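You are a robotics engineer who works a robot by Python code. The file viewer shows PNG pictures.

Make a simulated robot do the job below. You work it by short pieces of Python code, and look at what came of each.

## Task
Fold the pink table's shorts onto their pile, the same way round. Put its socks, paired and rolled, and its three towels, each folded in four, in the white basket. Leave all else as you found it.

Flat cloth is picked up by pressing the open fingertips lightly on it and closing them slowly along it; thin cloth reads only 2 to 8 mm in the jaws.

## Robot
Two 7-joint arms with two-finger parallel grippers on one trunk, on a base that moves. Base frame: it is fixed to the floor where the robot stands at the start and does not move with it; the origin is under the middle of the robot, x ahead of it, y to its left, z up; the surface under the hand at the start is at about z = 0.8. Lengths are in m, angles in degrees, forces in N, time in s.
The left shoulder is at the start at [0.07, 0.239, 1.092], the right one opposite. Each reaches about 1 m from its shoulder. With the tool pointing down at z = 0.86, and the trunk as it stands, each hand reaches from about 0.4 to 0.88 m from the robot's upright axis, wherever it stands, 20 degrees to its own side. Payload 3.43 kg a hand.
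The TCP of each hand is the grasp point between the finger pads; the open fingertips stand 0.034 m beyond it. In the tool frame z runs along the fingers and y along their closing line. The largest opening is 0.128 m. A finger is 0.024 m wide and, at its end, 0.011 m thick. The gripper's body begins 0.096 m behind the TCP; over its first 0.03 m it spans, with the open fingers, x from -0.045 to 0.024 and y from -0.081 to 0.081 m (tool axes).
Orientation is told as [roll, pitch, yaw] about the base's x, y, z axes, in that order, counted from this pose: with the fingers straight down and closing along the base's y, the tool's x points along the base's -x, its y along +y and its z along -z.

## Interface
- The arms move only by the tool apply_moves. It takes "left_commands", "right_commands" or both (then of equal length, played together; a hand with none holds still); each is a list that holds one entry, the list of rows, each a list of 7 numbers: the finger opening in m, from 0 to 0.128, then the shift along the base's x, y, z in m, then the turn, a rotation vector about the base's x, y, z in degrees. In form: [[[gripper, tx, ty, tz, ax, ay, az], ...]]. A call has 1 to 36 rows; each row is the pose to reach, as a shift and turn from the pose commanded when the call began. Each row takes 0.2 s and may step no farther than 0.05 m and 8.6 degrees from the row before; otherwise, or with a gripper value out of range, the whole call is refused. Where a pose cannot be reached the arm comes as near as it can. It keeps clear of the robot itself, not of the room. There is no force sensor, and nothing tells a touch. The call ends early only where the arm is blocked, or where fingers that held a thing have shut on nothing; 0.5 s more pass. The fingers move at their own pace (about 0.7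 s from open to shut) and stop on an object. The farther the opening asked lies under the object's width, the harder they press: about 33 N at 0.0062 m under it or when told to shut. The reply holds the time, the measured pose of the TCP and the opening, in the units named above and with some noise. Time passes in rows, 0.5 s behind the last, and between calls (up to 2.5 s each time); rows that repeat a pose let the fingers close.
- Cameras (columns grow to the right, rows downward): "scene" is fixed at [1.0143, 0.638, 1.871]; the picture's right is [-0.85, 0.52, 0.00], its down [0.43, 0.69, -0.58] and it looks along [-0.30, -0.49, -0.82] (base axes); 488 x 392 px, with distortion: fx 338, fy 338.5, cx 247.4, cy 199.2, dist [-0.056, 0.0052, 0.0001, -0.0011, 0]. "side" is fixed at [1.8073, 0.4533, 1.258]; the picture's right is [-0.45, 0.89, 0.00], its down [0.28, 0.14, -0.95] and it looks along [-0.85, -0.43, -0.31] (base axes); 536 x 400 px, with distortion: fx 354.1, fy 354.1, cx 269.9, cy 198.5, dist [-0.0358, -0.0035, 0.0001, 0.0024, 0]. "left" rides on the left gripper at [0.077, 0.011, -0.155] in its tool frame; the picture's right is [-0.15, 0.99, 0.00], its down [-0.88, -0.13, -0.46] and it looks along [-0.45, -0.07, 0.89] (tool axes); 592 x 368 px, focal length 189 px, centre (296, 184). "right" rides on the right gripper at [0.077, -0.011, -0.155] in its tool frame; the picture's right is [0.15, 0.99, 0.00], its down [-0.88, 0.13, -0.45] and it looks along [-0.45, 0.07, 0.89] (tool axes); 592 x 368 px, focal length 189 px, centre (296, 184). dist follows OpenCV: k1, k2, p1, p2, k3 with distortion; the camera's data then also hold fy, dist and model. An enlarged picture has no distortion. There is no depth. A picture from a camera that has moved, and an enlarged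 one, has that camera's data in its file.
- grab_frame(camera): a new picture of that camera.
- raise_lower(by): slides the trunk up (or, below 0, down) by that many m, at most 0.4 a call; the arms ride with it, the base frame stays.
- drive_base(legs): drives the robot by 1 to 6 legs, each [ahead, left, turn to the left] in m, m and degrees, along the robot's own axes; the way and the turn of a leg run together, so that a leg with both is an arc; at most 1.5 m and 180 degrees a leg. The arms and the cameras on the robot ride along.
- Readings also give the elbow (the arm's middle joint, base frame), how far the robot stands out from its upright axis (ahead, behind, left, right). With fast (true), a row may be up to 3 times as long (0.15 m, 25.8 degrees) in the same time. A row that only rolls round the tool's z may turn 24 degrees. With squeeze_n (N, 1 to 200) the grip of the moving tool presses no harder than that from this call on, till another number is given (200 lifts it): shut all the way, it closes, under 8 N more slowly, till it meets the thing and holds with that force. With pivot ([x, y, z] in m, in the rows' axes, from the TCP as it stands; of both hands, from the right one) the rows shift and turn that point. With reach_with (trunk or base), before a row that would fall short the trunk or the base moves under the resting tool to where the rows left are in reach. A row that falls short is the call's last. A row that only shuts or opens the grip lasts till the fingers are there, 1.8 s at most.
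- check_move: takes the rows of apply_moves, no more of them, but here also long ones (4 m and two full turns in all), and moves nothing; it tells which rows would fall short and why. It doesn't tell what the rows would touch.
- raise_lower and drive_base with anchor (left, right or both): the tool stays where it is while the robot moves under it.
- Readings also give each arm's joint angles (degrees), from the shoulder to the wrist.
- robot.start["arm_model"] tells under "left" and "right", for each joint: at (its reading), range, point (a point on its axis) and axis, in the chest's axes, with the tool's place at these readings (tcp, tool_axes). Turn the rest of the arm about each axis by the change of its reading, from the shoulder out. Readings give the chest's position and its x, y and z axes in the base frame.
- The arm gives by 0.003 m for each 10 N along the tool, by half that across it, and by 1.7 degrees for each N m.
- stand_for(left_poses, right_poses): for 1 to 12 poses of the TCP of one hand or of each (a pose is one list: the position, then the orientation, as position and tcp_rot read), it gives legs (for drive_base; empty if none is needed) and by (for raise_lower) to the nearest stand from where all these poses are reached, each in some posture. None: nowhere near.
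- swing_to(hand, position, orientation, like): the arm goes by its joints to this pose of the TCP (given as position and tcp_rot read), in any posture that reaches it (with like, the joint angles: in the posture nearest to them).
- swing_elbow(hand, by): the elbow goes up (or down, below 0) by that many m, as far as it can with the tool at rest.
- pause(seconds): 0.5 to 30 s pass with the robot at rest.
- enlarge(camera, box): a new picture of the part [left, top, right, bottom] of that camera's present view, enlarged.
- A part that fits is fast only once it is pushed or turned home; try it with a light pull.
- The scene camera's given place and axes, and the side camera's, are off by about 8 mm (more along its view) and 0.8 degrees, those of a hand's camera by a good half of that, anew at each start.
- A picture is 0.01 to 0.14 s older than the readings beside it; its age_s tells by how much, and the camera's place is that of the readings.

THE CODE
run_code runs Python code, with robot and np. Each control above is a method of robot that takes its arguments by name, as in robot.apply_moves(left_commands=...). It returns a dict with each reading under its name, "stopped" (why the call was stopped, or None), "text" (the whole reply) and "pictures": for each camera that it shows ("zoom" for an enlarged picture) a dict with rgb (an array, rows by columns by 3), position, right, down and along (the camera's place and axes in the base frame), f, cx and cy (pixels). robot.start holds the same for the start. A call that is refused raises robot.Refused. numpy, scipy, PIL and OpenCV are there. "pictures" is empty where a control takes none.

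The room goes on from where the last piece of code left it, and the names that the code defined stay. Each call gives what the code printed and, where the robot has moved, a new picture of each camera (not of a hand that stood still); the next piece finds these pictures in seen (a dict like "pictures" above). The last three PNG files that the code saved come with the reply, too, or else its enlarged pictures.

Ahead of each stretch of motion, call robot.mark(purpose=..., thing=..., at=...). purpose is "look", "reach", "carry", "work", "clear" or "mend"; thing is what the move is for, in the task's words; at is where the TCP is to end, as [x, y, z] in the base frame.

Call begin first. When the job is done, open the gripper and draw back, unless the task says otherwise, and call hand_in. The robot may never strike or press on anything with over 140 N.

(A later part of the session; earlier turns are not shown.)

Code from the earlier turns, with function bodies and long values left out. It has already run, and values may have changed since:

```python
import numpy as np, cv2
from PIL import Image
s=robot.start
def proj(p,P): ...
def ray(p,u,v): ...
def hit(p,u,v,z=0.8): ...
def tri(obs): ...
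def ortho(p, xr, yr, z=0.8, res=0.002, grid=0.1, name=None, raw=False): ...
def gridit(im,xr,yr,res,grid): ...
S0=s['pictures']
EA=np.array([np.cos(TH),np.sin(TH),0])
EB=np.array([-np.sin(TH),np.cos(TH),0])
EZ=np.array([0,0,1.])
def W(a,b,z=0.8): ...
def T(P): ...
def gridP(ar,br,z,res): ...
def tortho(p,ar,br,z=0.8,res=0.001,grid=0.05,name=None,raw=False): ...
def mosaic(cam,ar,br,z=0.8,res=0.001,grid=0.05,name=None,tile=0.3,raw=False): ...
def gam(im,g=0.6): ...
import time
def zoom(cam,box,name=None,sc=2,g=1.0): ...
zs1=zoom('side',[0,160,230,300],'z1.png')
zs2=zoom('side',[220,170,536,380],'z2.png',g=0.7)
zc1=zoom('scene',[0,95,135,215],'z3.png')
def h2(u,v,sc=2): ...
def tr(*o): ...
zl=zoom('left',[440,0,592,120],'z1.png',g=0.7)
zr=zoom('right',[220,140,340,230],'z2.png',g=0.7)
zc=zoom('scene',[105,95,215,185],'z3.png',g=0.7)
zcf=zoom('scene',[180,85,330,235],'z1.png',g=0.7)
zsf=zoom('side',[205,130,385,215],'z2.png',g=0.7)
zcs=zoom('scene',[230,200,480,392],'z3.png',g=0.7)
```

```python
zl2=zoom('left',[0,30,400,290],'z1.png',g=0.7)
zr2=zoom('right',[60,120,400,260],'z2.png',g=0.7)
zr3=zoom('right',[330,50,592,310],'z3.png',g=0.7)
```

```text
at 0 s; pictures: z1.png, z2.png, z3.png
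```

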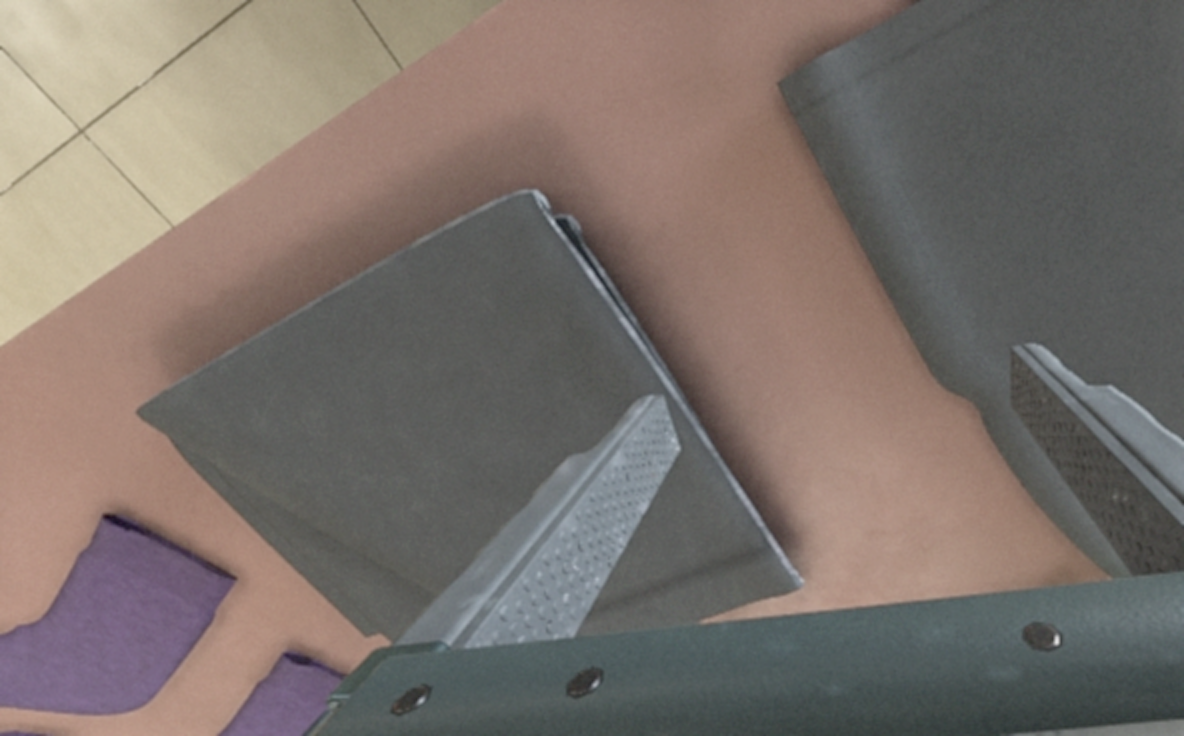

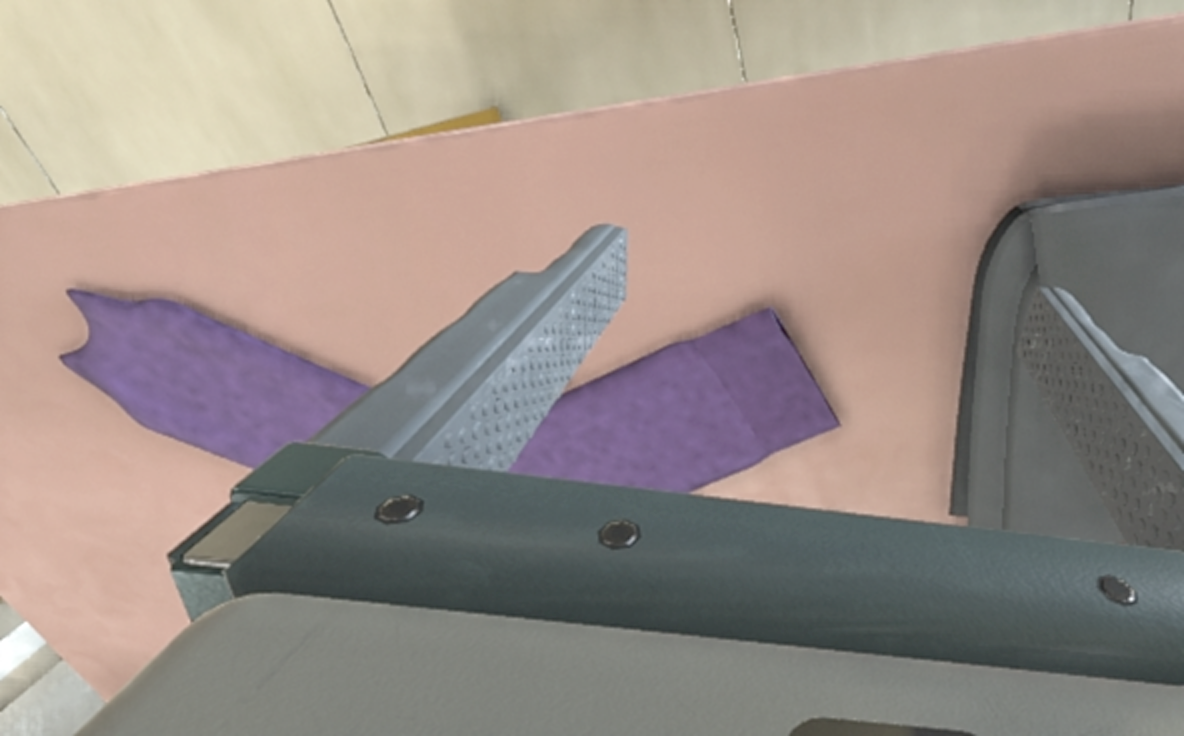

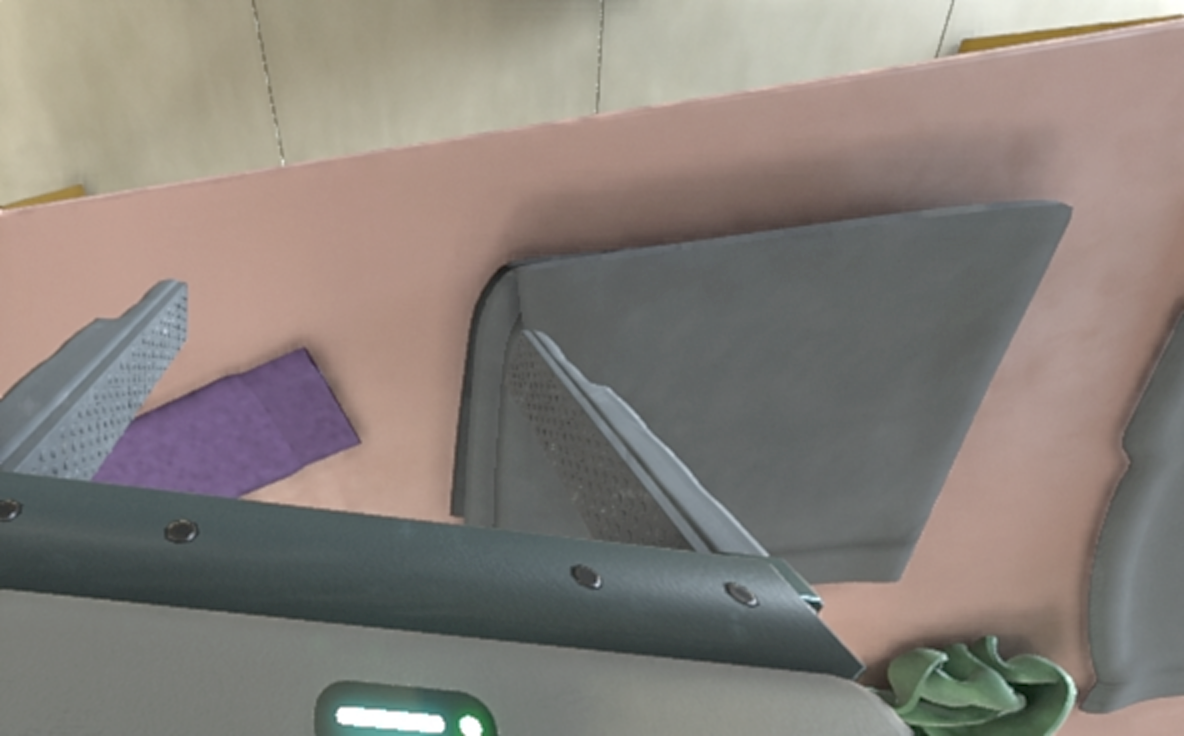

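```python
from scipy.optimize import least_squares
from scipy.spatial.transform import Rotation as Rot
Lp=np.array(s['left_position']);Rp=np.array(s['right_position'])
def ft(P,sx,y): return P+np.array([0.012*sx,y,-0.034])
camof={id(zcf):'scene',id(zc):'scene',id(zcs):'scene',id(zc1):'scene',id(zsf):'side',id(zs1):'side',id(zs2):'side',id(zl):'left',id(zl2):'left',id(zr):'right',id(zr2):'right',id(zr3):'right'}
known=[(zcf,211,170,ft(Rp,1,-.064)),(zcf,237,163,ft(Rp,-1,-.064)),(zcf,296,276,ft(Rp,1,.075)),(zcf,319,267,ft(Rp,-1,.075)),
(zcf,534,580,ft(Lp,1,-.064)),(zcf,657,730,ft(Lp,1,.075)),(zcf,684,716,ft(Lp,-1,.075)),
(zsf,86,376,ft(Rp,1,-.064)),(zsf,103,371,ft(Rp,-1,-.064)),(zsf,243,395,ft(Rp,1,.064)),(zsf,270,390,ft(Rp,-1,.075)),
(zsf,721,454,ft(Lp,1,-.064)),(zsf,736,448,ft(Lp,-1,-.064)),(zsf,936,478,ft(Lp,1,.064)),(zsf,962,472,ft(Lp,-1,.075)),
(zl2,663,395,ft(Lp,-1,-.064)),(zl2,680,449,ft(Lp,1,-.064)),(zl2,1012,347,ft(Lp,-1,.064)),(zl2,1012,405,ft(Lp,1,.064)),
(zr2,627,229,ft(Rp,-1,-.064)),(zr2,626,298,ft(Rp,1,-.064)),(zr2,1038,288,ft(Rp,-1,.064)),(zr2,1018,355,ft(Rp,1,.064))]
pts={'S1n':[(zr,604,265),(zc,843,439),(zsf,110,536),(zl2,104,514)],
'S1f':[(zr,768,544),(zc,769,553),(zsf,114,580),(zl2,236,578)],
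'S2n':[(zc,633,596),(zsf,46,602),(zl2,285,653)],'S2f':[(zc,557,721),(zsf,51,653)],
'toe n':[(zr2,66,290),(zc,494,92)],'toe f':[(zr2,59,357),(zc,412,99)],
'crotch':[(zl,864,550),(zcs,423,385),(zs2,756,219)],'hemR':[(zl2,778,83),(zsf,853,565)],
'pile nr':[(zl2,136,411),(zcf,337,347),(zsf,289,503),(zr2,1022,207)],
'pile fl':[(zl2,803,583),(zcf,357,765),(zsf,664,668),(zr3,901,580)],
'pile nl':[(zl2,535,191),(zsf,676,519),(zr3,1072,207)],
'hem1':[(zcs,501,212),(zs2,668,154)],'hem2':[(zcs,567,258),(zs2,735,160)],'hem3':[(zcs,877,467),(zs2,993,167)],
'tab nl':[(zcs,931,414),(zs2,988,154)],'tab nr':[(zs1,577,194),(zc,330,-75)][:1],
'rim nl':[(zs1,694,218),(zc1,776,343)],'rim fl':[(zs1,462,351),(zc1,372,612)],'rim nr':[(zs1,293,200),(zc1,480,110)],
'waistR':[(zcs,26,488),(zs2,603,333),(zr3,1083,710)],'seam':[(zcs,271,602),(zs2,835,319)]}
pts={k:v for k,v in pts.items() if len(v)>1}
cams=['scene','side','left','right']
def corr(p,c):
    q=dict(p); Rm=np.stack([p['right'],p['down'],p['along']],1); R2=Rm@Rot.from_rotvec(c[3:]).as_matrix()
    q['position']=p['position']+Rm@c[:3]; q['right'],q['down'],q['along']=R2.T; return q
names=list(pts)
X0=np.array([tri([(p,*h2(u,v)) for p,u,v in pts[n]])[0] for n in names])
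def res(x):
    C={c:x[6*i:6*i+6] for i,c in enumerate(cams)}; X=x[24:].reshape(-1,3); r=[]
    def e(p,u,v,P,sg):
        q=corr(p,C[camof[id(p)]]); d=np.linalg.norm(P-q['position'])
        return (proj(q,P)-h2(u,v))/q['f']*d/sg
    for p,u,v,P in known: r+=list(e(p,u,v,P,0.001))
    for n,P in zip(names,X):
        for p,u,v in pts[n]: r+=list(e(p,u,v,P,0.003 if n.startswith(('pile','rim','waist')) else 0.0012))
    for c in cams:
        k=1 if c in('scene','side') else 0.55
        r+=list(C[c][:3]/(0.006*k))+list(C[c][3:]/np.radians(0.5*k))
    return np.array(r)
sol=least_squares(res,np.r_[np.zeros(24),X0.ravel()],loss='soft_l1')
CC={c:sol.x[6*i:6*i+6] for i,c in enumerate(cams)}
for c in cams: print(c,np.round(CC[c][:3]*1000,1),np.round(np.degrees(CC[c][3:]),2))
for n,P in zip(names,sol.x[24:].reshape(-1,3)): print(n,np.round(T(P),4))
print(np.round(res(sol.x),1))
```

```text
scene [-0.3 -1.8  8.9] [-0.23  0.26 -0.08]
side [-0.6  2.1 -0.7] [-0.12 -0.03  0.14]
left [ 0.5 -2.1  3.2] [0.15 0.05 0.05]
right [-2.5  0.6 -3.8] [-0.06  0.01 -0.02]
S1n [ 0.5103 -0.5211  0.805 ]
S1f [ 0.5853 -0.496   0.8016]
S2n [ 0.6511 -0.5202  0.8062]
S2f [ 0.7236 -0.4928  0.8004]
toe n [ 0.4534 -0.8617  0.8023]
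toe f [ 0.4874 -0.8917  0.8011]
crotch [0.6743 0.307  0.803 ]
hemR [ 0.4879 -0.009   0.8058]
pile nr [ 0.4739 -0.4022  0.8237]
pile fl [ 0.7441 -0.1242  0.8222]
pile nl [ 0.4804 -0.129   0.8265]
hem1 [0.4856 0.2699 0.8058]
hem2 [0.4868 0.3407 0.8036]
hem3 [0.4834 0.6194 0.8099]
tab nl [0.4083 0.6415 0.8015]
rim nl [ 0.8159 -0.695   0.9118]
rim fl [ 1.0868 -0.6938  0.9098]
rim nr [ 0.8207 -1.0283  0.9098]
waistR [0.9619 0.113  0.8053]
seam [0.8987 0.3108 0.8038]
[ 0.   1.9  0.4 -0.9 -1.5  1.   1.9 -1.   0.2 -0.1 -1.6  1.1  0.8 -0.7
 -0.9  0.4  0.5 -1.  -2.3  0.4  0.6 -0.2  2.9 -0.3  1.  -2.3 -1.2  0.6
 -0.2 -0.5  0.8 -0.4  1.1  0.3 -0.9 -0.5 -0.9  0.6  0.2 -0.3  0.1  0.9
 -0.3 -0.3 -0.8 -0.4  0.1  0.2 -0.   0.2  0.3  1.1 -0.3  0.1  0.2 -0.6
 -0.3 -0.6 -0.2 -0.8  0.5 -0.  -0.3 -0.1  0.4  0.2 -0.1 -0.  -0.3 -0.3
  0.4  0.3 -0.   0.   0.   0.  -0.2  0.1  0.2  0.4  0.2 -0.   0.3  0.9
 -4.6  0.1 -0.1  0.   0.2  0.  -0.2 -0.5 -0.2 -0.2 -0.6  0.6  0.8  0.8
  0.1  0.  -0.1 -0.1 -0.2  0.2  0.1 -0.1 -0.3  0.1 -0.1  1.1  0.3  0.
 -0.6 -2.2  2.4  0.4  0.2  0.4 -0.4 -0.1 -0.5 -3.7  6.8  0.3  0.4  1.4
 -1.5 -0.3 -0.6 -0.5  0.5  0.5  0.1  0.1 -0.1 -0.1 -0.  -0.   0.   0.
  0.7  0.2 -0.6  0.3  0.   0.2 -0.  -0.1  0.1  0.  -0.  -0.3  1.5 -0.5
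  0.5 -0.2 -0.1  0.3 -0.1 -0.2 -0.1  0.3  0.1 -0.6  1.   0.5  0.2  0.2
 -0.8  0.2 -1.2 -0.2  0.  -0.1]
at 0 s; pictures: none, as the robot has not moved
```

```python
def fix(cam,p): return corr(p,CC[cam])
def grab(cam): return fix(cam,robot.grab_frame(camera=cam)['pictures'][cam])
def enl(cam,box): return fix(cam,robot.enlarge(camera=cam,box=[int(v) for v in box])['pictures']['zoom'])
def zoom(cam,box,name=None,sc=2,g=1.0):
    z=enl(cam,box)
    if name: Image.fromarray(gam(cv2.resize(z['rgb'],None,fx=sc,fy=sc,interpolation=cv2.INTER_CUBIC),g)).save(name)
    return z
FX={c:fix(c,S0[c]) for c in('scene','side')}
def mosaic(cam,ar,br,z=0.8,res=0.001,grid=0.05,name=None,tile=0.3,raw=False,g=0.8):
    p=FX[cam] if cam in FX else grab(cam)
    H,Wd=p['rgb'].shape[:2]
    P=gridP(ar,br,z,res); out=np.zeros(P.shape[:2]+(3,),np.uint8)
    na=int(np.ceil((ar[1]-ar[0])/tile-1e-6)); nb=int(np.ceil((br[1]-br[0])/tile-1e-6))
    ia=np.linspace(0,P.shape[0],na+1).astype(int); ib=np.linspace(0,P.shape[1],nb+1).astype(int)
    for i in range(na):
        for j in range(nb):
            Q=P[ia[i]:ia[i+1],ib[j]:ib[j+1]]
            uv=proj(p,Q).reshape(-1,2)
            l,t=np.maximum(uv.min(0)-3,0); r,b=np.minimum(uv.max(0)+3,[Wd,H])
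            if r-l<8 or b-t<8: continue
            zp=enl(cam,[l,t,r,b])
            uv=proj(zp,Q).astype(np.float32)
            out[ia[i]:ia[i+1],ib[j]:ib[j+1]]=cv2.remap(np.ascontiguousarray(zp['rgb']),uv[...,0],uv[...,1],cv2.INTER_LINEAR)
    if raw: return out
    im=gridit(gam(out,g),ar,br,res,grid)
    if name: Image.fromarray(im).save(name)
    return im
def around(cam,c,r,name=None,sc=2,g=0.75):
    p=FX[cam] if cam in FX else grab(cam)
    P=W(*c); uv=proj(p,P); k=p['f']*r/((P-p['position'])@p['along']); H,Wd=p['rgb'].shape[:2]
    return zoom(cam,[max(0,uv[0]-k),max(0,uv[1]-k*H/Wd),min(Wd,uv[0]+k),min(H,uv[1]+k*H/Wd)],name,sc,g)
AM=s['arm_model']
def rod(ax,t):
    K=np.array([[0,-ax[2],ax[1]],[ax[2],0,-ax[0]],[-ax[1],ax[0],0]]); return np.eye(3)+np.sin(t)*K+(1-np.cos(t))*K@K
MD={h:dict(at=np.radians(AM[h]['at']),rg=np.radians(AM[h]['range']),pt=np.array(AM[h]['point']),ax=np.array(AM[h]['axis'])/np.linalg.norm(AM[h]['axis'],axis=1)[:,None],tcp=np.array(AM[h]['tcp']),R=np.array(AM[h]['tool_axes']).T) for h in('left','right')}
def fk(h,q):
    m=MD[h];R=np.eye(3);t=np.zeros(3);P=[];A=[]
    for i in range(7):
        p=R@m['pt'][i]+t;a=R@m['ax'][i];P.append(p);A.append(a)
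        Ri=rod(a,q[i]-m['at'][i]);R=Ri@R;t=Ri@(t-p)+p
    return R@m['tcp']+t,R@m['R'],np.array(P),np.array(A)
def ik(h,p,R,q0,it=40,k=0.15):
    m=MD[h];q=q0.copy();lo=m['rg'][:,0]+0.06;hi=m['rg'][:,1]-0.06
    for n in range(it):
        x,Rx,P,A=fk(h,q);e=np.r_[p-x,0.3*Rot.from_matrix(R@Rx.T).as_rotvec()]
        if np.linalg.norm(e)<3e-4 and n>2:break
        J=np.r_[np.cross(A,x-P).T,0.3*A.T]
        w=np.clip(np.minimum(q-lo,hi-q)/0.4,0.03,1); Jw=J*w
        Ji=w[:,None]*Jw.T@np.linalg.inv(Jw@Jw.T+2e-4*np.eye(6))
        g=np.clip((lo+0.4-q),0,1)-np.clip((q-hi+0.4),0,1)
        dq=Ji@e+k*(g-Ji@(J@g)); dq*=min(1,0.3/np.abs(dq).max())
        q=np.clip(q+dq,lo,hi)
    return q,np.linalg.norm(e)
RT=np.stack([EA,EB,EZ],1)   # table -> base
R0=np.diag([-1.,1,-1])
def ori(yaw=0,ta=0,tb=0):
    # in table axes: yaw about z, then lean: ta>0 fingers point to +a, tb>0 fingers point to +b
    return Rot.from_rotvec(np.radians([tb,-ta,0])).as_matrix()@Rot.from_euler('z',yaw,degrees=True).as_matrix()@R0
def segd(a,b,c,d):
    t=np.linspace(0,1,9)[:,None];X=a+(b-a)*t;Y=c+(d-c)*t
    return np.linalg.norm(X[:,None]-Y[None],axis=2).min()
def caps(h,q):
    x,R,P,A=fk(h,q)
    return [(P[1],P[3],.065),(P[3],P[5],.055),(P[5],x-0.11*R[:,2],.055),(x-.125*R[:,2]-.06*R[:,1],x-.125*R[:,2]+.06*R[:,1],.04),(x-.1*R[:,2],x+.02*R[:,2],.025)]
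BODY=[(np.array([0,.05,-.1]),np.array([0,.05,.05]),.12),(np.array([0,-.05,-.1]),np.array([0,-.05,.05]),.12),(np.array([0,0,.1]),np.array([0.02,0,.35]),.09)]
def clear(ql,qr):
    cl,cr=caps('left',ql),caps('right',qr)
    d=min(segd(a[0],a[1],b[0],b[1])-a[2]-b[2] for a in cl for b in cr)
    d2=min(segd(a[0],a[1],b[0],b[1])-a[2]-b[2] for a in cl[1:]+cr[1:] for b in BODY)
    return min(d,d2)
def evalstand(st,seq,q0=None,verbose=False):
    a0,b0,hd,zc_=st; Rz=Rot.from_euler('z',hd,degrees=True).as_matrix(); o=np.array([a0,b0,zc_])
    q=dict(q0) if q0 else {h:MD[h]['at'].copy() for h in MD}; E=0;C=1;Mg=9
    for i,pp in enumerate(seq):
        es=[]
        for h,(p,R) in pp.items():
            q[h],e=ik(h,Rz.T@(np.array(p)-o),Rz.T@R,q[h],it=60 if i==0 else 25);E=max(E,e);es.append(e)
            Mg=min(Mg,np.minimum(q[h]-MD[h]['rg'][:,0],MD[h]['rg'][:,1]-q[h]).min())
        c=clear(q['left'],q['right']) if len(pp)==2 else 1;C=min(C,c)
        if verbose: print(np.round(es,3),round(c,3),[np.round(np.degrees(q[h])).astype(int).tolist() for h in pp])
        elif E>0.02: break
    return round(E,3),round(C,3),round(np.degrees(Mg))
def foldseq(hw,hh,tb_end=35,ta_w=15,ta_h=0):
    seq=[]
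    for t in np.linspace(0,1,7):
        th=np.pi*t; tb=tb_end*t
        pp={}
        for h,a,r,ta in((hw,0.94,0.175,ta_w*min(1,2*t)),(hh,0.51,0.285,ta_h*t)):
            R=ori(0,ta,tb); tip=np.array([a,0.307+r*np.cos(th),0.8+0.8*r*np.sin(th)+0.015*t]); pp[h]=(tip-0.034*R[:,2],R)
        seq.append(pp)
    return seq
t0=time.time();out=[]
for hw,hh,hds,bs in(('left','right',(-40,-25,-10),(0.2,0.3,0.4,0.5)),('right','left',(0,15,30),(0.1,0.2,0.3,0.4))):
    sq=foldseq(hw,hh)
    for hd in hds:
        for b0 in bs:
            for a0 in(0.1,0.16,0.22):
                for zc_ in(1.09,1.25):
                    r=evalstand((a0,b0,hd,zc_),sq)
                    if r[0]<0.01: out.append((r,hw,a0,b0,hd,zc_))
for o in sorted(out,key=lambda o:-o[0][1]): print(o)
print(time.time()-t0)
```

```text
2.9488179683685303
at 0 s; pictures: none, as the robot has not moved
```

```python
print(evalstand((0.2,0.3,-16,1.09),foldseq('left','right'),verbose=True))
print(evalstand((0.2,0.3,10,1.09),foldseq('right','left'),verbose=True))
for h in MD:
    x,R,P,A=fk(h,MD[h]['at']); print(np.linalg.norm(P[3]-P[1]),np.linalg.norm(P[5]-P[3]),np.linalg.norm(P[5]-x))
print(robot.stand_for(left_poses=[list(W(0.94,0.485,0.834))+[0,0,16.7],list(W(0.94,0.13,0.85))+[0,0,16.7]],right_poses=[list(W(0.51,0.6,0.834))+[0,0,16.7],list(W(0.51,0.01,0.85))+[0,0,16.7]]))
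print(robot.stand_for(right_poses=[list(W(0.94,0.485,0.834))+[0,0,16.7],list(W(0.94,0.13,0.85))+[0,0,16.7]],left_poses=[list(W(0.51,0.6,0.834))+[0,0,16.7],list(W(0.51,0.01,0.85))+[0,0,16.7]]))
```

```text
[0.    0.186] 0.068 [[87, 50, -89, 85, -91, 89, -129], [84, -20, -94, 98, -92, 86, -59]]
[0.    0.133] -0.008 [[95, 46, -91, 89, -94, 95, -122], [111, -19, -85, 100, -82, 71, -61]]
[0. 0.] -0.003 [[103, 37, -96, 88, -94, 99, -114], [115, -12, -78, 110, -69, 76, -71]]
[0. 0.] 0.114 [[107, 23, -103, 82, -93, 99, -108], [105, 9, -67, 126, -67, 84, -73]]
[0.    0.001] 0.18 [[107, 7, -110, 66, -89, 99, -110], [94, 34, -60, 136, -64, 85, -88]]
[0.    0.003] 0.215 [[101, -8, -116, 46, -88, 99, -115], [75, 56, -57, 138, -68, 83, -113]]
[0.005 0.   ] 0.207 [[87, -16, -101, 27, -113, 105, -123], [56, 65, -59, 134, -77, 73, -134]]
(np.float64(0.186), np.float64(-0.008), 3)
[0.    0.031] 0.244 [[89, -8, -92, 33, -89, 88, -129], [89, 54, -94, 140, -90, 88, -104]]
[0.    0.029] 0.206 [[94, 4, -89, 56, -89, 86, -118], [111, 42, -93, 141, -70, 90, -92]]
[0. 0.] 0.152 [[96, 18, -86, 74, -90, 83, -113], [123, 21, -89, 134, -56, 90, -81]]
[0. 0.] 0.091 [[96, 33, -84, 89, -91, 78, -113], [129, -3, -88, 114, -50, 92, -78]]
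[0.    0.067] 0.037 [[92, 46, -81, 94, -88, 73, -122], [127, -18, -87, 93, -55, 94, -73]]
[0.    0.218] 0.099 [[85, 55, -79, 95, -84, 65, -132], [103, -20, -82, 85, -74, 105, -57]]
[0.    0.238] 0.129 [[75, 59, -78, 92, -80, 55, -143], [71, -20, -82, 89, -95, 112, -62]]
(np.float64(0.238), np.float64(0.037), 3)
0.4296471342857997 0.3382167352453157 0.23600766936690848
0.4296610175475546 0.3381850676774479 0.23600720327989994
{'stopped': None, 'text': 'legs: None\nby: None', 'legs': None, 'by': None, 'pictures': {}}
{'stopped': None, 'text': 'legs: None\nby: None', 'legs': None, 'by': None, 'pictures': {}}
at 0 s; pictures: scene, side
```

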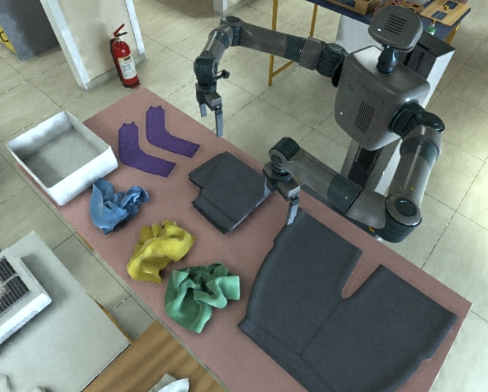

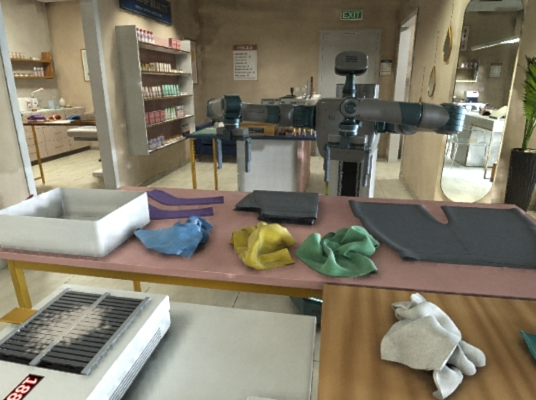

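```python
zb1=zoom('right',[300,0,592,100],'z1.png',g=0.7)
zb2=zoom('scene',[280,0,488,300],'z2.png',g=0.7)
zb3=zoom('side',[240,260,380,360],'z3.png',g=0.6)
print('leg far right',T(hit(fix('side',zs1),*h2(55,535),0.77)))
```

```text
leg far right [ 1.10234217 -0.99511533  0.77      ]
at 0 s; pictures: z1.png, z2.png, z3.png
```

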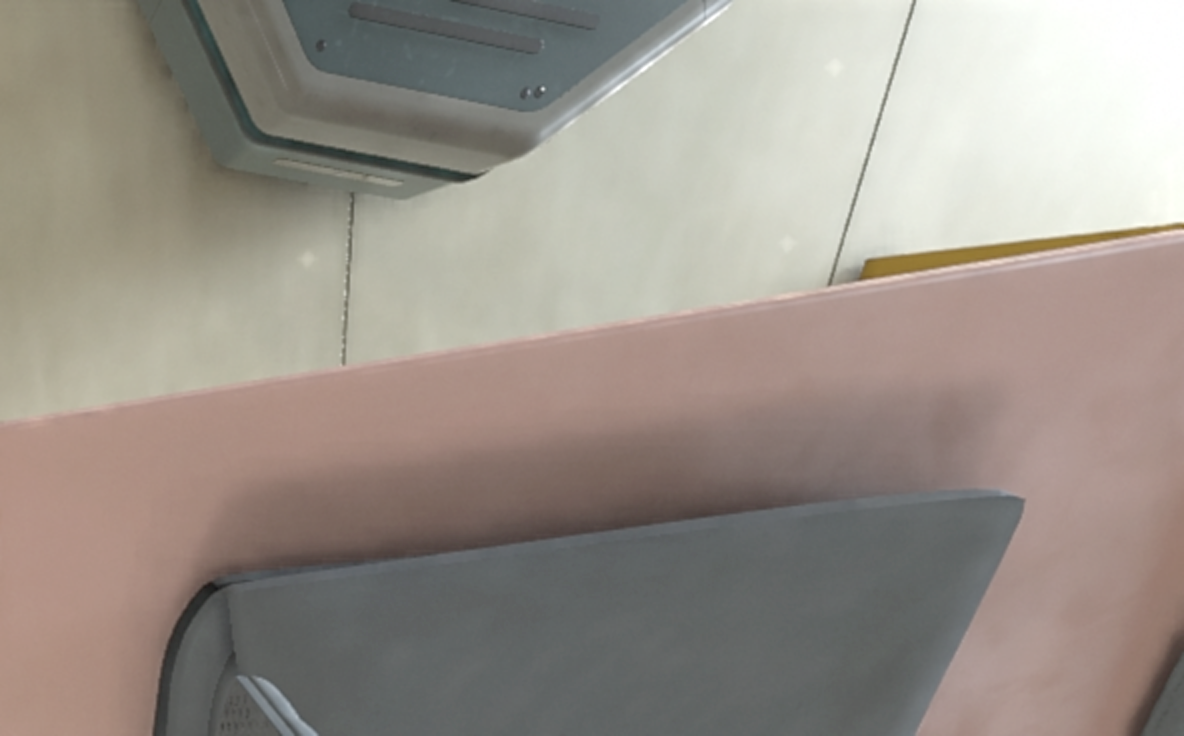

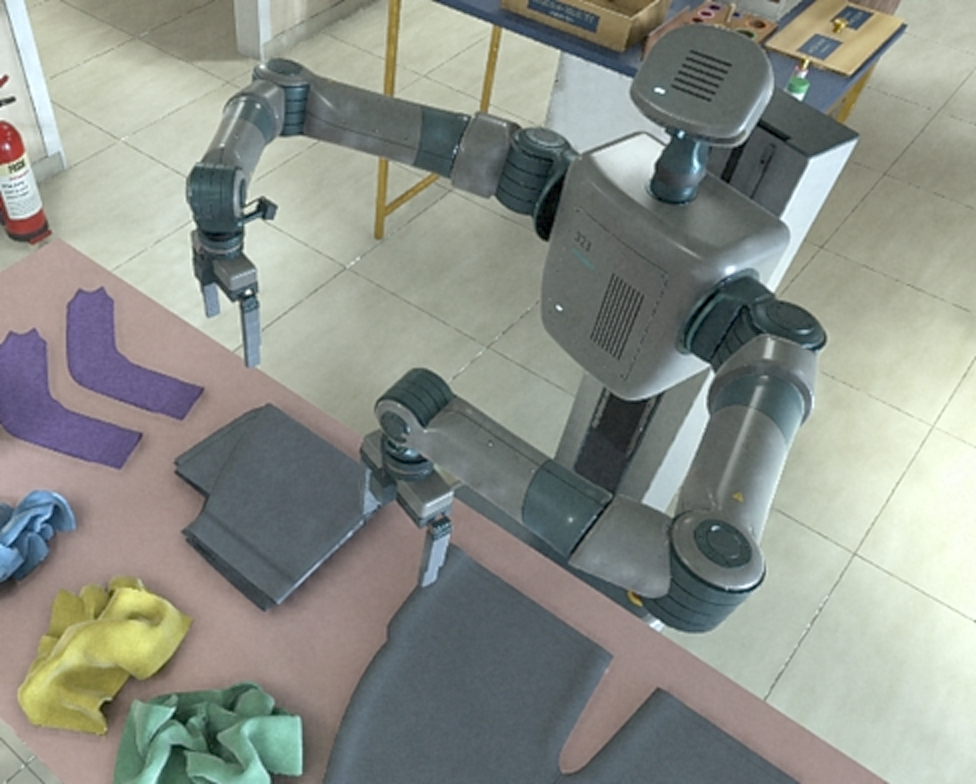

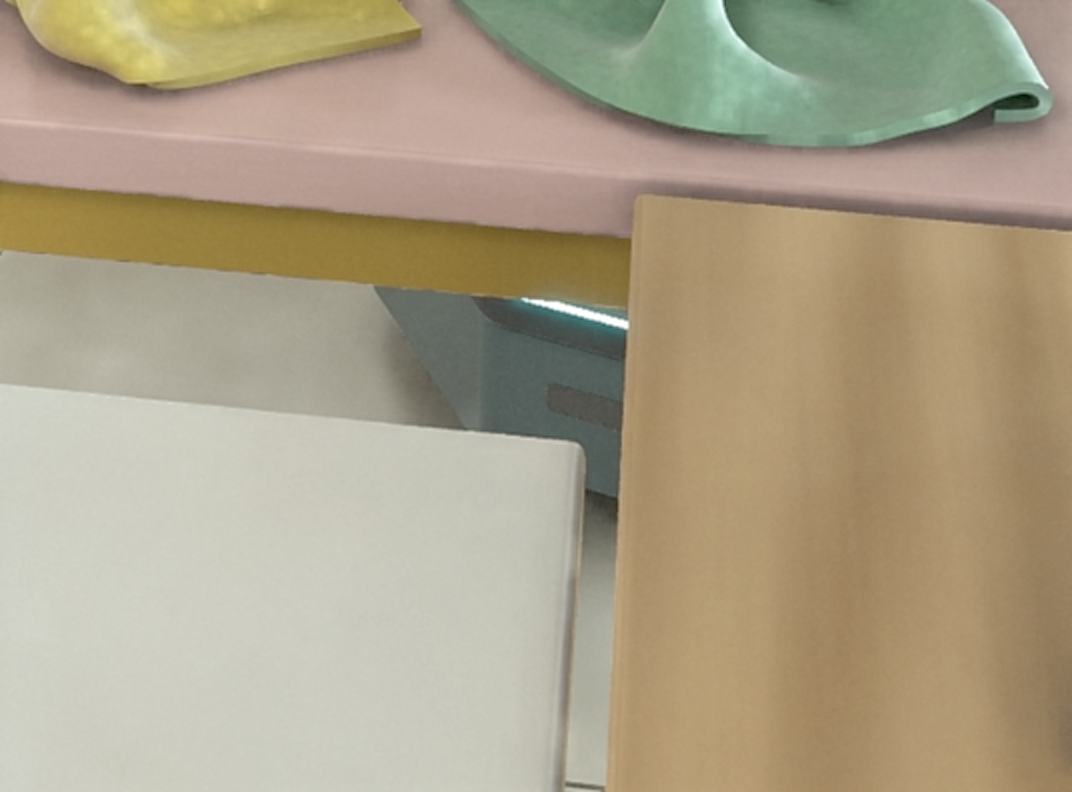

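```python
print('base',hit(zb1,*h2(220,165),0.03),hit(zb1,*h2(400,198),0.03),hit(zb1,*h2(520,150),0.27),hit(zb1,*h2(735,0),0.27))
print('leg nl',T(hit(zb1,*h2(865,262),0.0)),'leg nr',T(hit(fix('right',zr2),*h2(498,108),0)))
def fseq(hw,hh,ts,tb_end=35,ta_w=10,hz=0.7):
    seq=[]
    for t in ts:
        th=np.pi*t; tb=tb_end*t; pp={}
        for h,a,r,ta in((hw,0.94,0.175,ta_w*min(1,2*t)),(hh,0.51,0.285,0)):
            R=ori(0,ta,tb); tip=np.array([a,0.307+r*np.cos(th),0.8+hz*r*np.sin(th)+0.015*t]); pp[h]=(tip-0.034*R[:,2],R)
        seq.append(pp)
    return seq
t0=time.time()
for nm,ts in(('first',(0,0.15,0.3)),('second',(0.65,0.8,1))):
  for hw,hh,hds,bs in(('left','right',(-35,-25,-16.7,-5),np.arange(0.1,0.8,0.1)),('right','left',(0,10,20,30),np.arange(-0.3,0.5,0.1))):
    sq=fseq(hw,hh,ts);out=[]
    for hd in hds:
        for b0 in bs:
            for a0 in(0.08,0.14,0.2):
                for zc_ in(1.09,):
                    r=evalstand((a0,b0,hd,zc_),sq)
                    if r[0]<0.003 and r[1]>0.03: out.append((float(r[1]),r[2],a0,round(float(b0),2),hd))
    print(nm,hw,sorted(out,key=lambda o:-o[1])[:25])
print(time.time()-t0)
```

```text
base [ 0.27718718 -0.11308401  0.03      ] [0.27617158 0.10033167 0.03      ] [0.27966038 0.09000999 0.27      ] [0.16147111 0.21736153 0.27      ]
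leg nl [0.4368626 0.5979957 0.       ] leg nr [ 0.44684061 -1.00808618  0.        ]
first left [(0.117, 16, 0.2, 0.7, -35), (0.045, 16, 0.14, 0.6, -25), (0.065, 14, 0.14, 0.7, -35), (0.069, 13, 0.2, 0.6, -25), (0.093, 10, 0.2, 0.7, -25), (0.046, 8, 0.14, 0.6, -35), (0.054, 8, 0.2, 0.6, -35), (0.068, 8, 0.2, 0.6, -16.7)]
first right [(0.178, 18, 0.14, 0.3, 30), (0.131, 15, 0.14, 0.4, 20), (0.112, 15, 0.14, 0.4, 30), (0.187, 14, 0.14, 0.3, 20), (0.205, 14, 0.2, 0.2, 30), (0.111, 14, 0.08, 0.4, 30), (0.153, 12, 0.2, 0.3, 30), (0.096, 12, 0.2, 0.4, 30), (0.136, 7, 0.14, 0.4, 10), (0.196, 7, 0.2, 0.2, 20)]
second left [(0.058, 17, 0.08, 0.1, -16.7), (0.104, 14, 0.08, 0.2, -35), (0.111, 14, 0.14, 0.2, -35), (0.169, 14, 0.14, 0.3, -35), (0.169, 14, 0.2, 0.3, -35), (0.063, 14, 0.08, 0.1, -25), (0.07, 14, 0.14, 0.1, -25), (0.126, 14, 0.14, 0.2, -25), (0.108, 13, 0.2, 0.2, -35), (0.125, 13, 0.14, 0.2, -16.7), (0.035, 12, 0.2, 0.1, -35), (0.079, 12, 0.14, 0.1, -16.7), (0.048, 11, 0.14, 0.1, -35), (0.178, 11, 0.2, 0.3, -25), (0.051, 9, 0.08, 0.1, -35), (0.132, 9, 0.2, 0.2, -25), (0.063, 8, 0.2, 0.1, -25)]
second right [(0.097, 13, 0.14, -0.2, 30), (0.115, 13, 0.2, -0.2, 30), (0.052, 11, 0.14, -0.1, 20), (0.064, 10, 0.2, -0.1, 20), (0.122, 8, 0.2, -0.2, 20)]
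7.00989556312561
at 0 s; pictures: none, as the robot has not moved
```

```python
from scipy.interpolate import PchipInterpolator
from scipy.spatial.transform import Slerp
ST={}; CMD={}; GR={'left':0.128,'right':0.128}
def meas(r,h):
    return np.array(r[h+'_position']),Rot.from_euler('xyz',r[h+'_tcp_rot'],degrees=True).as_matrix()@R0
def upd(r,sync=()):
    ST.update({k:v for k,v in r.items() if k!='pictures'})
    for h in sync: CMD[h]=meas(ST,h)
upd(s,('left','right'))
def tipT(pR): return T(pR[0]+0.034*pR[1][:,2])
def stand():
    x,y,hd=ST['robot x, y, heading']; t=T([x,y,0]); return np.array([t[0],t[1],hd-16.7])
def rep():
    for h in('left','right'):
        m=meas(ST,h); print(h,'tip',np.round(tipT(m),4),'cmd',np.round(tipT(CMD[h]),4),'w',ST[h+'_gripper_width'],'dir',np.round(RT.T@m[1][:,2],2),'q',np.round(ST[h+'_joint angles']).astype(int).tolist())
    print('t',ST['t'],'stand',np.round(stand(),3),'chest z',ST['chest position'][2],'stopped',ST.get('stopped'))
def wp(a,b,z,R=None,g=None): return dict(p=np.array([a,b,z],float),R=R,g=g)
def build(L=None,R=None,v=0.04,w=7.5,n=None,start=None,lin=False):
    H={h:x for h,x in(('left',L),('right',R)) if x}; K=len(next(iter(H.values())))
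    start=start or CMD; D={}
    for h,ws in H.items():
        assert len(ws)==K
        P=[tipT(start[h])];Rs=[RT.T@start[h][1]];G=[GR[h]]
        for x in ws:
            if x is None: x=dict(p=P[-1],R=None,g=None)
            P.append(x['p']);Rs.append(Rs[-1] if x['R'] is None else x['R']);G.append(G[-1] if x['g'] is None else x['g'])
        D[h]=(np.array(P),Rot.from_matrix(np.array(Rs)),np.array(G))
    vs=v if hasattr(v,'__len__') else [v]*K
    N=[]
    for k in range(K):
        m=1
        for P,Rs,G in D.values():
            m=max(m,np.linalg.norm(P[k+1]-P[k])/vs[k],np.degrees((Rs[k+1]*Rs[k].inv()).magnitude())/w)
        N.append(max(int(np.ceil(m-1e-6)),(n[k] or 1) if n else 1))
    for it in range(40):
        tk=np.r_[0,np.cumsum(N)]; ts=np.arange(0,tk[-1]+1); out={}; bad=set()
        for h,(P,Rs,G) in D.items():
            p=np.stack([np.interp(ts,tk,P[:,i]) for i in range(3)],1) if lin else PchipInterpolator(tk,P)(ts)
            r=Slerp(tk,Rs)(ts).as_matrix(); g=np.interp(ts,tk,G)
            Rb=RT@r; pb=p@RT.T-0.034*Rb[:,:,2]
            for i in np.where(np.linalg.norm(np.diff(pb,axis=0),axis=1)>0.0485)[0]: bad.add(int(np.searchsorted(tk,i,side='right')-1))
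            out[h]=[(pb[i],Rb[i],float(g[i])) for i in range(1,len(ts))]
        if not bad: break
        for k in bad: N[k]+=1
    return out
def torows(tr_,st):
    return [[[round(g,4)]+list(np.round(p-st[0],5))+list(np.round(np.degrees(Rot.from_matrix(R@st[1].T).as_rotvec()),3)) for p,R,g in tr_]]
def run(tr_,quiet=False,**kw):
    n=len(next(iter(tr_.values()))); k=int(np.ceil(n/36)); cut=np.linspace(0,n,k+1).astype(int)
    for i in range(k):
        a={h+'_commands':[[[float(x) for x in row] for row in torows(t[cut[i]:cut[i+1]],CMD[h])[0]]] for h,t in tr_.items()}
        r=robot.apply_moves(**a,**kw); upd(r)
        for h,t in tr_.items(): CMD[h]=t[cut[i+1]-1][:2]; GR[h]=t[cut[i+1]-1][2]
        if r['stopped'] or any(np.linalg.norm(meas(r,h)[0]-CMD[h][0])>0.012 for h in tr_):
            print('!!',r['text']); upd(r,tuple(tr_)); rep(); raise RuntimeError('stopped')
    if not quiet: rep()
    return r
def go(L=None,R=None,v=0.04,w=7.5,n=None,lin=False,quiet=False,**kw): return run(build(L,R,v,w,n,lin=lin),quiet,**kw)
def mark(purpose,thing,p): robot.mark(purpose=purpose,thing=thing,at=[float(x) for x in np.round(W(p[0],p[1],p[2]+0.034),3)])
def legto(a,b,hd,cur=None):
    c=stand() if cur is None else cur; d=np.array([a-c[0],b-c[1]]); t=np.radians(hd-c[2]); h=np.radians(c[2])+t/2
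    k=1 if abs(t)<1e-6 else (t/2)/np.sin(t/2)
    return [float(k*(d[0]*np.cos(h)+d[1]*np.sin(h))),float(k*(-d[0]*np.sin(h)+d[1]*np.cos(h))),float(np.degrees(t))]
def drive(a,b,hd,**kw):
    r=robot.drive_base(legs=[legto(a,b,hd)],**kw); upd(r,('left','right'))
    if r['stopped']: print('!!',r['text'])
    rep(); return r
def rel(p,R,sa,sb):
    # pose (table coords) seen from stand sa -> same relative pose at stand sb
    Rz=Rot.from_euler('z',sb[2]-sa[2],degrees=True).as_matrix()
    return Rz@(np.array(p)-[sa[0],sa[1],0])+[sb[0],sb[1],0],Rz@R
def check(L=None,R=None):
    # lists of (stand or None, tip, R)
    a={}
    for h,ws in(('left',L),('right',R)):
        if not ws: continue
        t=[]
        for st,p,Rm in ws:
            if st is not None: p,Rm=rel(p,Rm,st,stand())
            Rb=RT@Rm; t.append((RT@np.array(p)-0.034*Rb[:,2],Rb,0.04))
        a[h+'_commands']=[[[float(x) for x in row] for row in torows(t,CMD[h])[0]]]
    return robot.check_move(**a)['text']
def sq(ws): return [{h:(np.array(p)-0.034*R[:,2],R) for h,(p,R) in w_.items()} for w_ in ws]
for s1 in((0.09,0.68,-33),(0.09,0.64,-30),(0.10,0.66,-36)):
  for s2 in((0.14,0.22,-16),(0.16,0.25,-18)):
    first=[dict(left=((0.94,0.485,0.8),ori(0,10,0)),right=((0.51,0.6,0.8),ori(0,-10,0))),dict(left=((0.94,0.39,0.94),ori(-8,15,15)),right=((0.52,0.46,1.02),ori(-8,-10,15)))]
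    mid={h:rel(*first[-1][h],s1,s2) for h in MD}
    second=[mid,dict(left=((0.94,0.13,0.815),ori(0,15,30)),right=((0.51,0.02,0.815),ori(0,0,30)))]
    print(s1,s2,evalstand(s1+(1.09,),sq(first)),evalstand(s2+(1.09,),sq(second)),np.round(mid['left'][0],3),np.round(mid['right'][0],3))
    print(check(L=[(s1,)+x['left'] for x in first]+[(s2,)+second[1]['left']],R=[(s1,)+x['right'] for x in first]+[(s2,)+second[1]['right']]))
```

```text
(0.09, 0.68, -33) (0.14, 0.22, -16) (np.float64(0.025), np.float64(0.006), 11) (np.float64(0.025), np.float64(0.005), 11) [1.038 0.191 0.94 ] [0.616 0.135 1.02 ]
left hand would fall short: row 2, 3 (row 2: the arm is stretched; short by 0.052 m and 5.0 degrees; another posture of the arm reaches the last pose; with reach_with the robot looks for a place from which the rows are in reach)
(0.09, 0.68, -33) (0.16, 0.25, -18) (np.float64(0.025), np.float64(0.006), 11) (np.float64(0.025), np.float64(0.005), 11) [1.056 0.19  0.94 ] [0.632 0.149 1.02 ]
left hand would fall short: row 2, 3 (row 2: the arm is stretched; short by 0.052 m and 5.0 degrees; another posture of the arm reaches the last pose; with reach_with the robot looks for a place from which the rows are in reach)
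(0.09, 0.64, -30) (0.14, 0.22, -16) (np.float64(0.015), np.float64(-0.01), 10) (np.float64(0.015), np.float64(-0.01), 10) [1.025 0.183 0.94 ] [0.601 0.149 1.02 ]
left hand would fall short: row 2, 3 (row 2: the arm is stretched; short by 0.028 m and 3.0 degrees; another posture of the arm reaches the last pose; with reach_with the robot looks for a place from which the rows are in reach)
(0.09, 0.64, -30) (0.16, 0.25, -18) (np.float64(0.015), np.float64(-0.01), 10) (np.float64(0.015), np.float64(-0.01), 10) [1.043 0.182 0.94 ] [0.618 0.163 1.02 ]
left hand would fall short: row 2, 3 (row 2: the arm is stretched; short by 0.028 m and 3.0 degrees; another posture of the arm reaches the last pose; with reach_with the robot looks for a place from which the rows are in reach)
(0.1, 0.66, -36) (0.14, 0.22, -16) (np.float64(0.001), np.float64(0.012), 10) (np.float64(0.001), np.float64(0.01), 13) [1.022 0.254 0.94 ] [0.603 0.176 1.02 ]
every row is in reach
(0.1, 0.66, -36) (0.16, 0.25, -18) (np.float64(0.001), np.float64(0.012), 10) (np.float64(0.001), np.float64(0.01), 12) [1.042 0.253 0.94 ] [0.621 0.19  1.02 ]
every row is in reach
at 0 s; pictures: scene, side
```

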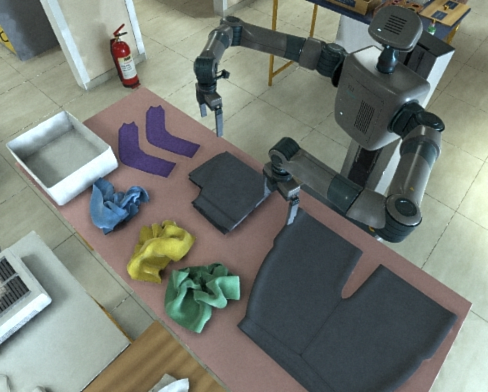

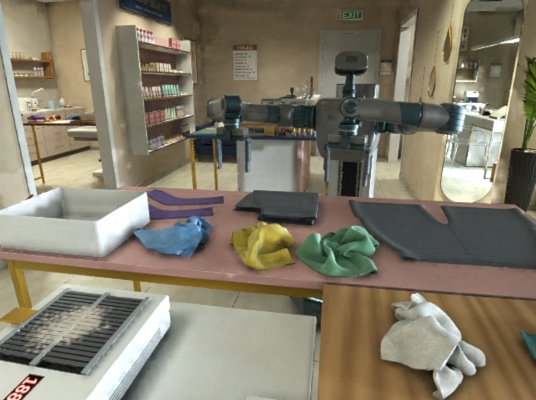

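```python
def basepts(st):
    c,sn=np.cos(np.radians(st[2])),np.sin(np.radians(st[2]))
    P=np.array([[.28,.11],[.28,0],[.28,-.11],[.12,.2],[.12,-.2],[-.04,.3],[-.04,-.3]]); return P@np.array([[c,sn],[-sn,c]])+st[:2]
def legclear(st):
    B=basepts(np.array(st)); return min(np.linalg.norm(B-np.array(l),axis=1).min() for l in((0.45,0.585),(0.45,-1.01)))-0.022
def design(x,hw,hh,verbose=False):
    a0,b0,hd,dth,dw,zc_,taw,tah,bw,bh=x
    s1=(a0,b0,hd)
    # base motion: waist point moves by -dw along b, turning dth
    pw=np.array([0.94,0.307+bw,0.8]); Rz=Rot.from_euler('z',dth,degrees=True).as_matrix()
    s2=tuple((pw+[0,-dw,0]+Rz@(np.array([a0,b0,0.8])-pw))[:2])+(hd+dth,)
    ph=np.array([0.515,0.307+bh,0.8]); ph2=rel(ph,np.eye(3),s1,s2)[0]
    zw=np.sqrt(max(0.172**2-max(bw,dw-bw)**2,1e-4)); zh=np.sqrt(max(0.28**2-max(bh,0.307-ph2[1])**2,1e-4))
    first=[{hw:((0.94,0.485,0.8),ori(0,min(taw,10),0)),hh:((0.51,0.6,0.8),ori(0,np.clip(tah,-10,10),0))},{hw:(pw+[0,0,zw],ori(-dth/2,taw,8)),hh:(ph+[0,0,zh],ori(-dth/2,tah,8))}]
    second=[{h:rel(*first[-1][h],s1,s2) for h in MD},{hw:((0.94,0.13,0.815),ori(0,taw*0.6,22)),hh:((0.51,0.02,0.815),ori(0,tah*0.6,22))}]
    e1=evalstand(s1+(zc_,),sq(first),verbose=verbose); e2=evalstand(s2+(zc_,),sq(second),verbose=verbose)
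    lc=min(legclear(s1),legclear(s2),legclear(tuple((np.array(s1)+s2)/2)))
    sc=min((e1[1]-.02)/.06,(e2[1]-.02)/.06,(e1[2]-5)/10,(e2[2]-5)/10,(lc-.03)/.05,(zw-.09)/.04,(zh-.14)/.06,(0.24-max(a0,s2[0]))/.04,(0.02-abs(ph2[0]-0.515))/.01)-100*(e1[0]+e2[0])-0.3*abs(zc_-1.09)
    if verbose: print(s1,np.round(s2,3),e1,e2,lc,zw,zh,ph2); return s1,s2,first,second
    return sc
rng=np.random.default_rng(0);t0=time.time();best={}
lo=np.array([0,-.3,-50,-5,0.05,1.05,0,-20,0,0]);hi=np.array([.24,.8,45,30,.3,1.35,25,20,.14,.22])
for hw,hh,x in(('right','left',[.16,.27,20,10,.2,1.09,15,0,.1,.14]),('left','right',[.1,.6,-33,8,.2,1.09,15,-10,.1,.13])):
    x=np.array(x,float);f=design(x,hw,hh);t0=time.time()
    while time.time()-t0<25:
        y=np.clip(x+(hi-lo)*rng.normal(size=10)*rng.choice([.01,.03,.08])*(rng.random(10)<.4),lo,hi);g=design(y,hw,hh)
        if g>=f:x,f=y,g
    print(hw,f,np.round(x,3));best[hw]=design(x,hw,hh,True)
```

```text
right 0.9999894768982686 [ 0.142  0.214 21.597 10.527  0.208  1.09  22.171  1.324  0.112  0.156]
[0. 0.] 0.239 [[88, -6, -91, 23, -98, 82, -129], [86, 50, -89, 126, -94, 89, -125]]
[0. 0.] 0.214 [[98, 19, -90, 71, -103, 81, -100], [116, 26, -84, 120, -65, 100, -111]]
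[0. 0.] 0.214 [[116, 26, -84, 120, -65, 100, -112], [97, 19, -89, 71, -104, 82, -100]]
[0. 0.] 0.104 [[84, 36, -86, 87, -105, 67, -95], [101, -8, -102, 123, -86, 94, -82]]
(np.float64(0.14240094554095908), np.float64(0.21414236460517946), np.float64(21.59699910617761)) [ 0.193 -0.136 32.124] (np.float64(0.0), np.float64(0.214), 15) (np.float64(0.0), np.float64(0.104), 15) 0.16533821206002414 0.13057672236148443 0.23258374177918859 [0.51412449 0.17626763 0.8       ]
left 0.40720922749039545 [  0.211   0.576 -27.505   9.193   0.225   1.09   14.41  -13.384   0.09
   0.166]
[0. 0.] 0.061 [[88, 39, -91, 92, -101, 86, -99], [85, -13, -91, 114, -84, 91, -80]]
[0. 0.] 0.122 [[98, 22, -93, 78, -98, 98, -103], [102, 8, -70, 115, -55, 97, -88]]
[0. 0.] 0.12 [[100, 22, -96, 78, -96, 96, -103], [108, 10, -76, 115, -52, 91, -93]]
[0. 0.] 0.236 [[94, 7, -105, 57, -95, 97, -112], [80, 45, -84, 133, -79, 77, -112]]
(np.float64(0.2107042606102335), np.float64(0.5760723267645309), np.float64(-27.504750428252517)) [  0.191   0.233 -18.311] (np.float64(0.0), np.float64(0.061), 10) (np.float64(0.0), np.float64(0.12), 11) 0.0503670057352606 0.10710468510628071 0.22569133408423067 [0.50838507 0.17911875 0.8       ]
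at 0 s; pictures: none, as the robot has not moved
```

```python
s1,s2,first,second=design([0.18,0.235,22,9,0.215,1.09,18,0,0.11,0.165],'right','left',True)
first[0]['right']=((0.94,0.485,0.8),ori(0,4,0))
print(evalstand(s1+(1.09,),sq(first),verbose=True))
print(check(L=[(s1,)+x['left'] for x in first]+[(s2,)+second[1]['left']],R=[(s1,)+x['right'] for x in first]+[(s2,)+second[1]['right']]))
zw=around('side',(0.94,0.5,0.8),0.12,'z1.png',g=0.6)
im=mosaic('scene',(0.45,1.0),(0.35,0.68),z=0.804,res=0.0006,name='z2.png',tile=0.2,g=0.6)
print([np.round(T(hit(zw,u,v,0.803)),3) for u,v in((268,200),)])
```

```text
[0. 0.] 0.275 [[89, 6, -92, 51, -99, 83, -112], [87, 49, -90, 132, -93, 90, -119]]
[0. 0.] 0.207 [[98, 23, -89, 79, -100, 84, -98], [116, 25, -82, 125, -62, 99, -105]]
[0. 0.] 0.207 [[117, 25, -84, 125, -61, 98, -106], [98, 23, -88, 79, -100, 84, -98]]
[0. 0.] 0.076 [[85, 40, -87, 93, -103, 67, -94], [98, -13, -99, 124, -84, 98, -75]]
(0.18, 0.235, 22) [ 0.218 -0.097 31.   ] (np.float64(0.0), np.float64(0.207), 12) (np.float64(0.0), np.float64(0.076), 10) 0.1301360697771752 0.13222707740852474 0.2262189205172724 [0.51162856 0.18983821 0.8       ]
[0. 0.] 0.275 [[89, 3, -92, 40, -93, 86, -120], [87, 49, -90, 132, -93, 90, -119]]
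[0. 0.] 0.207 [[99, 23, -90, 79, -98, 83, -97], [116, 25, -82, 125, -62, 99, -105]]
(np.float64(0.0), np.float64(0.207), 12)
every row is in reach
[array([0.964, 0.379, 0.803])]
at 0 s; pictures: scene, side, z1.png, z2.png
```

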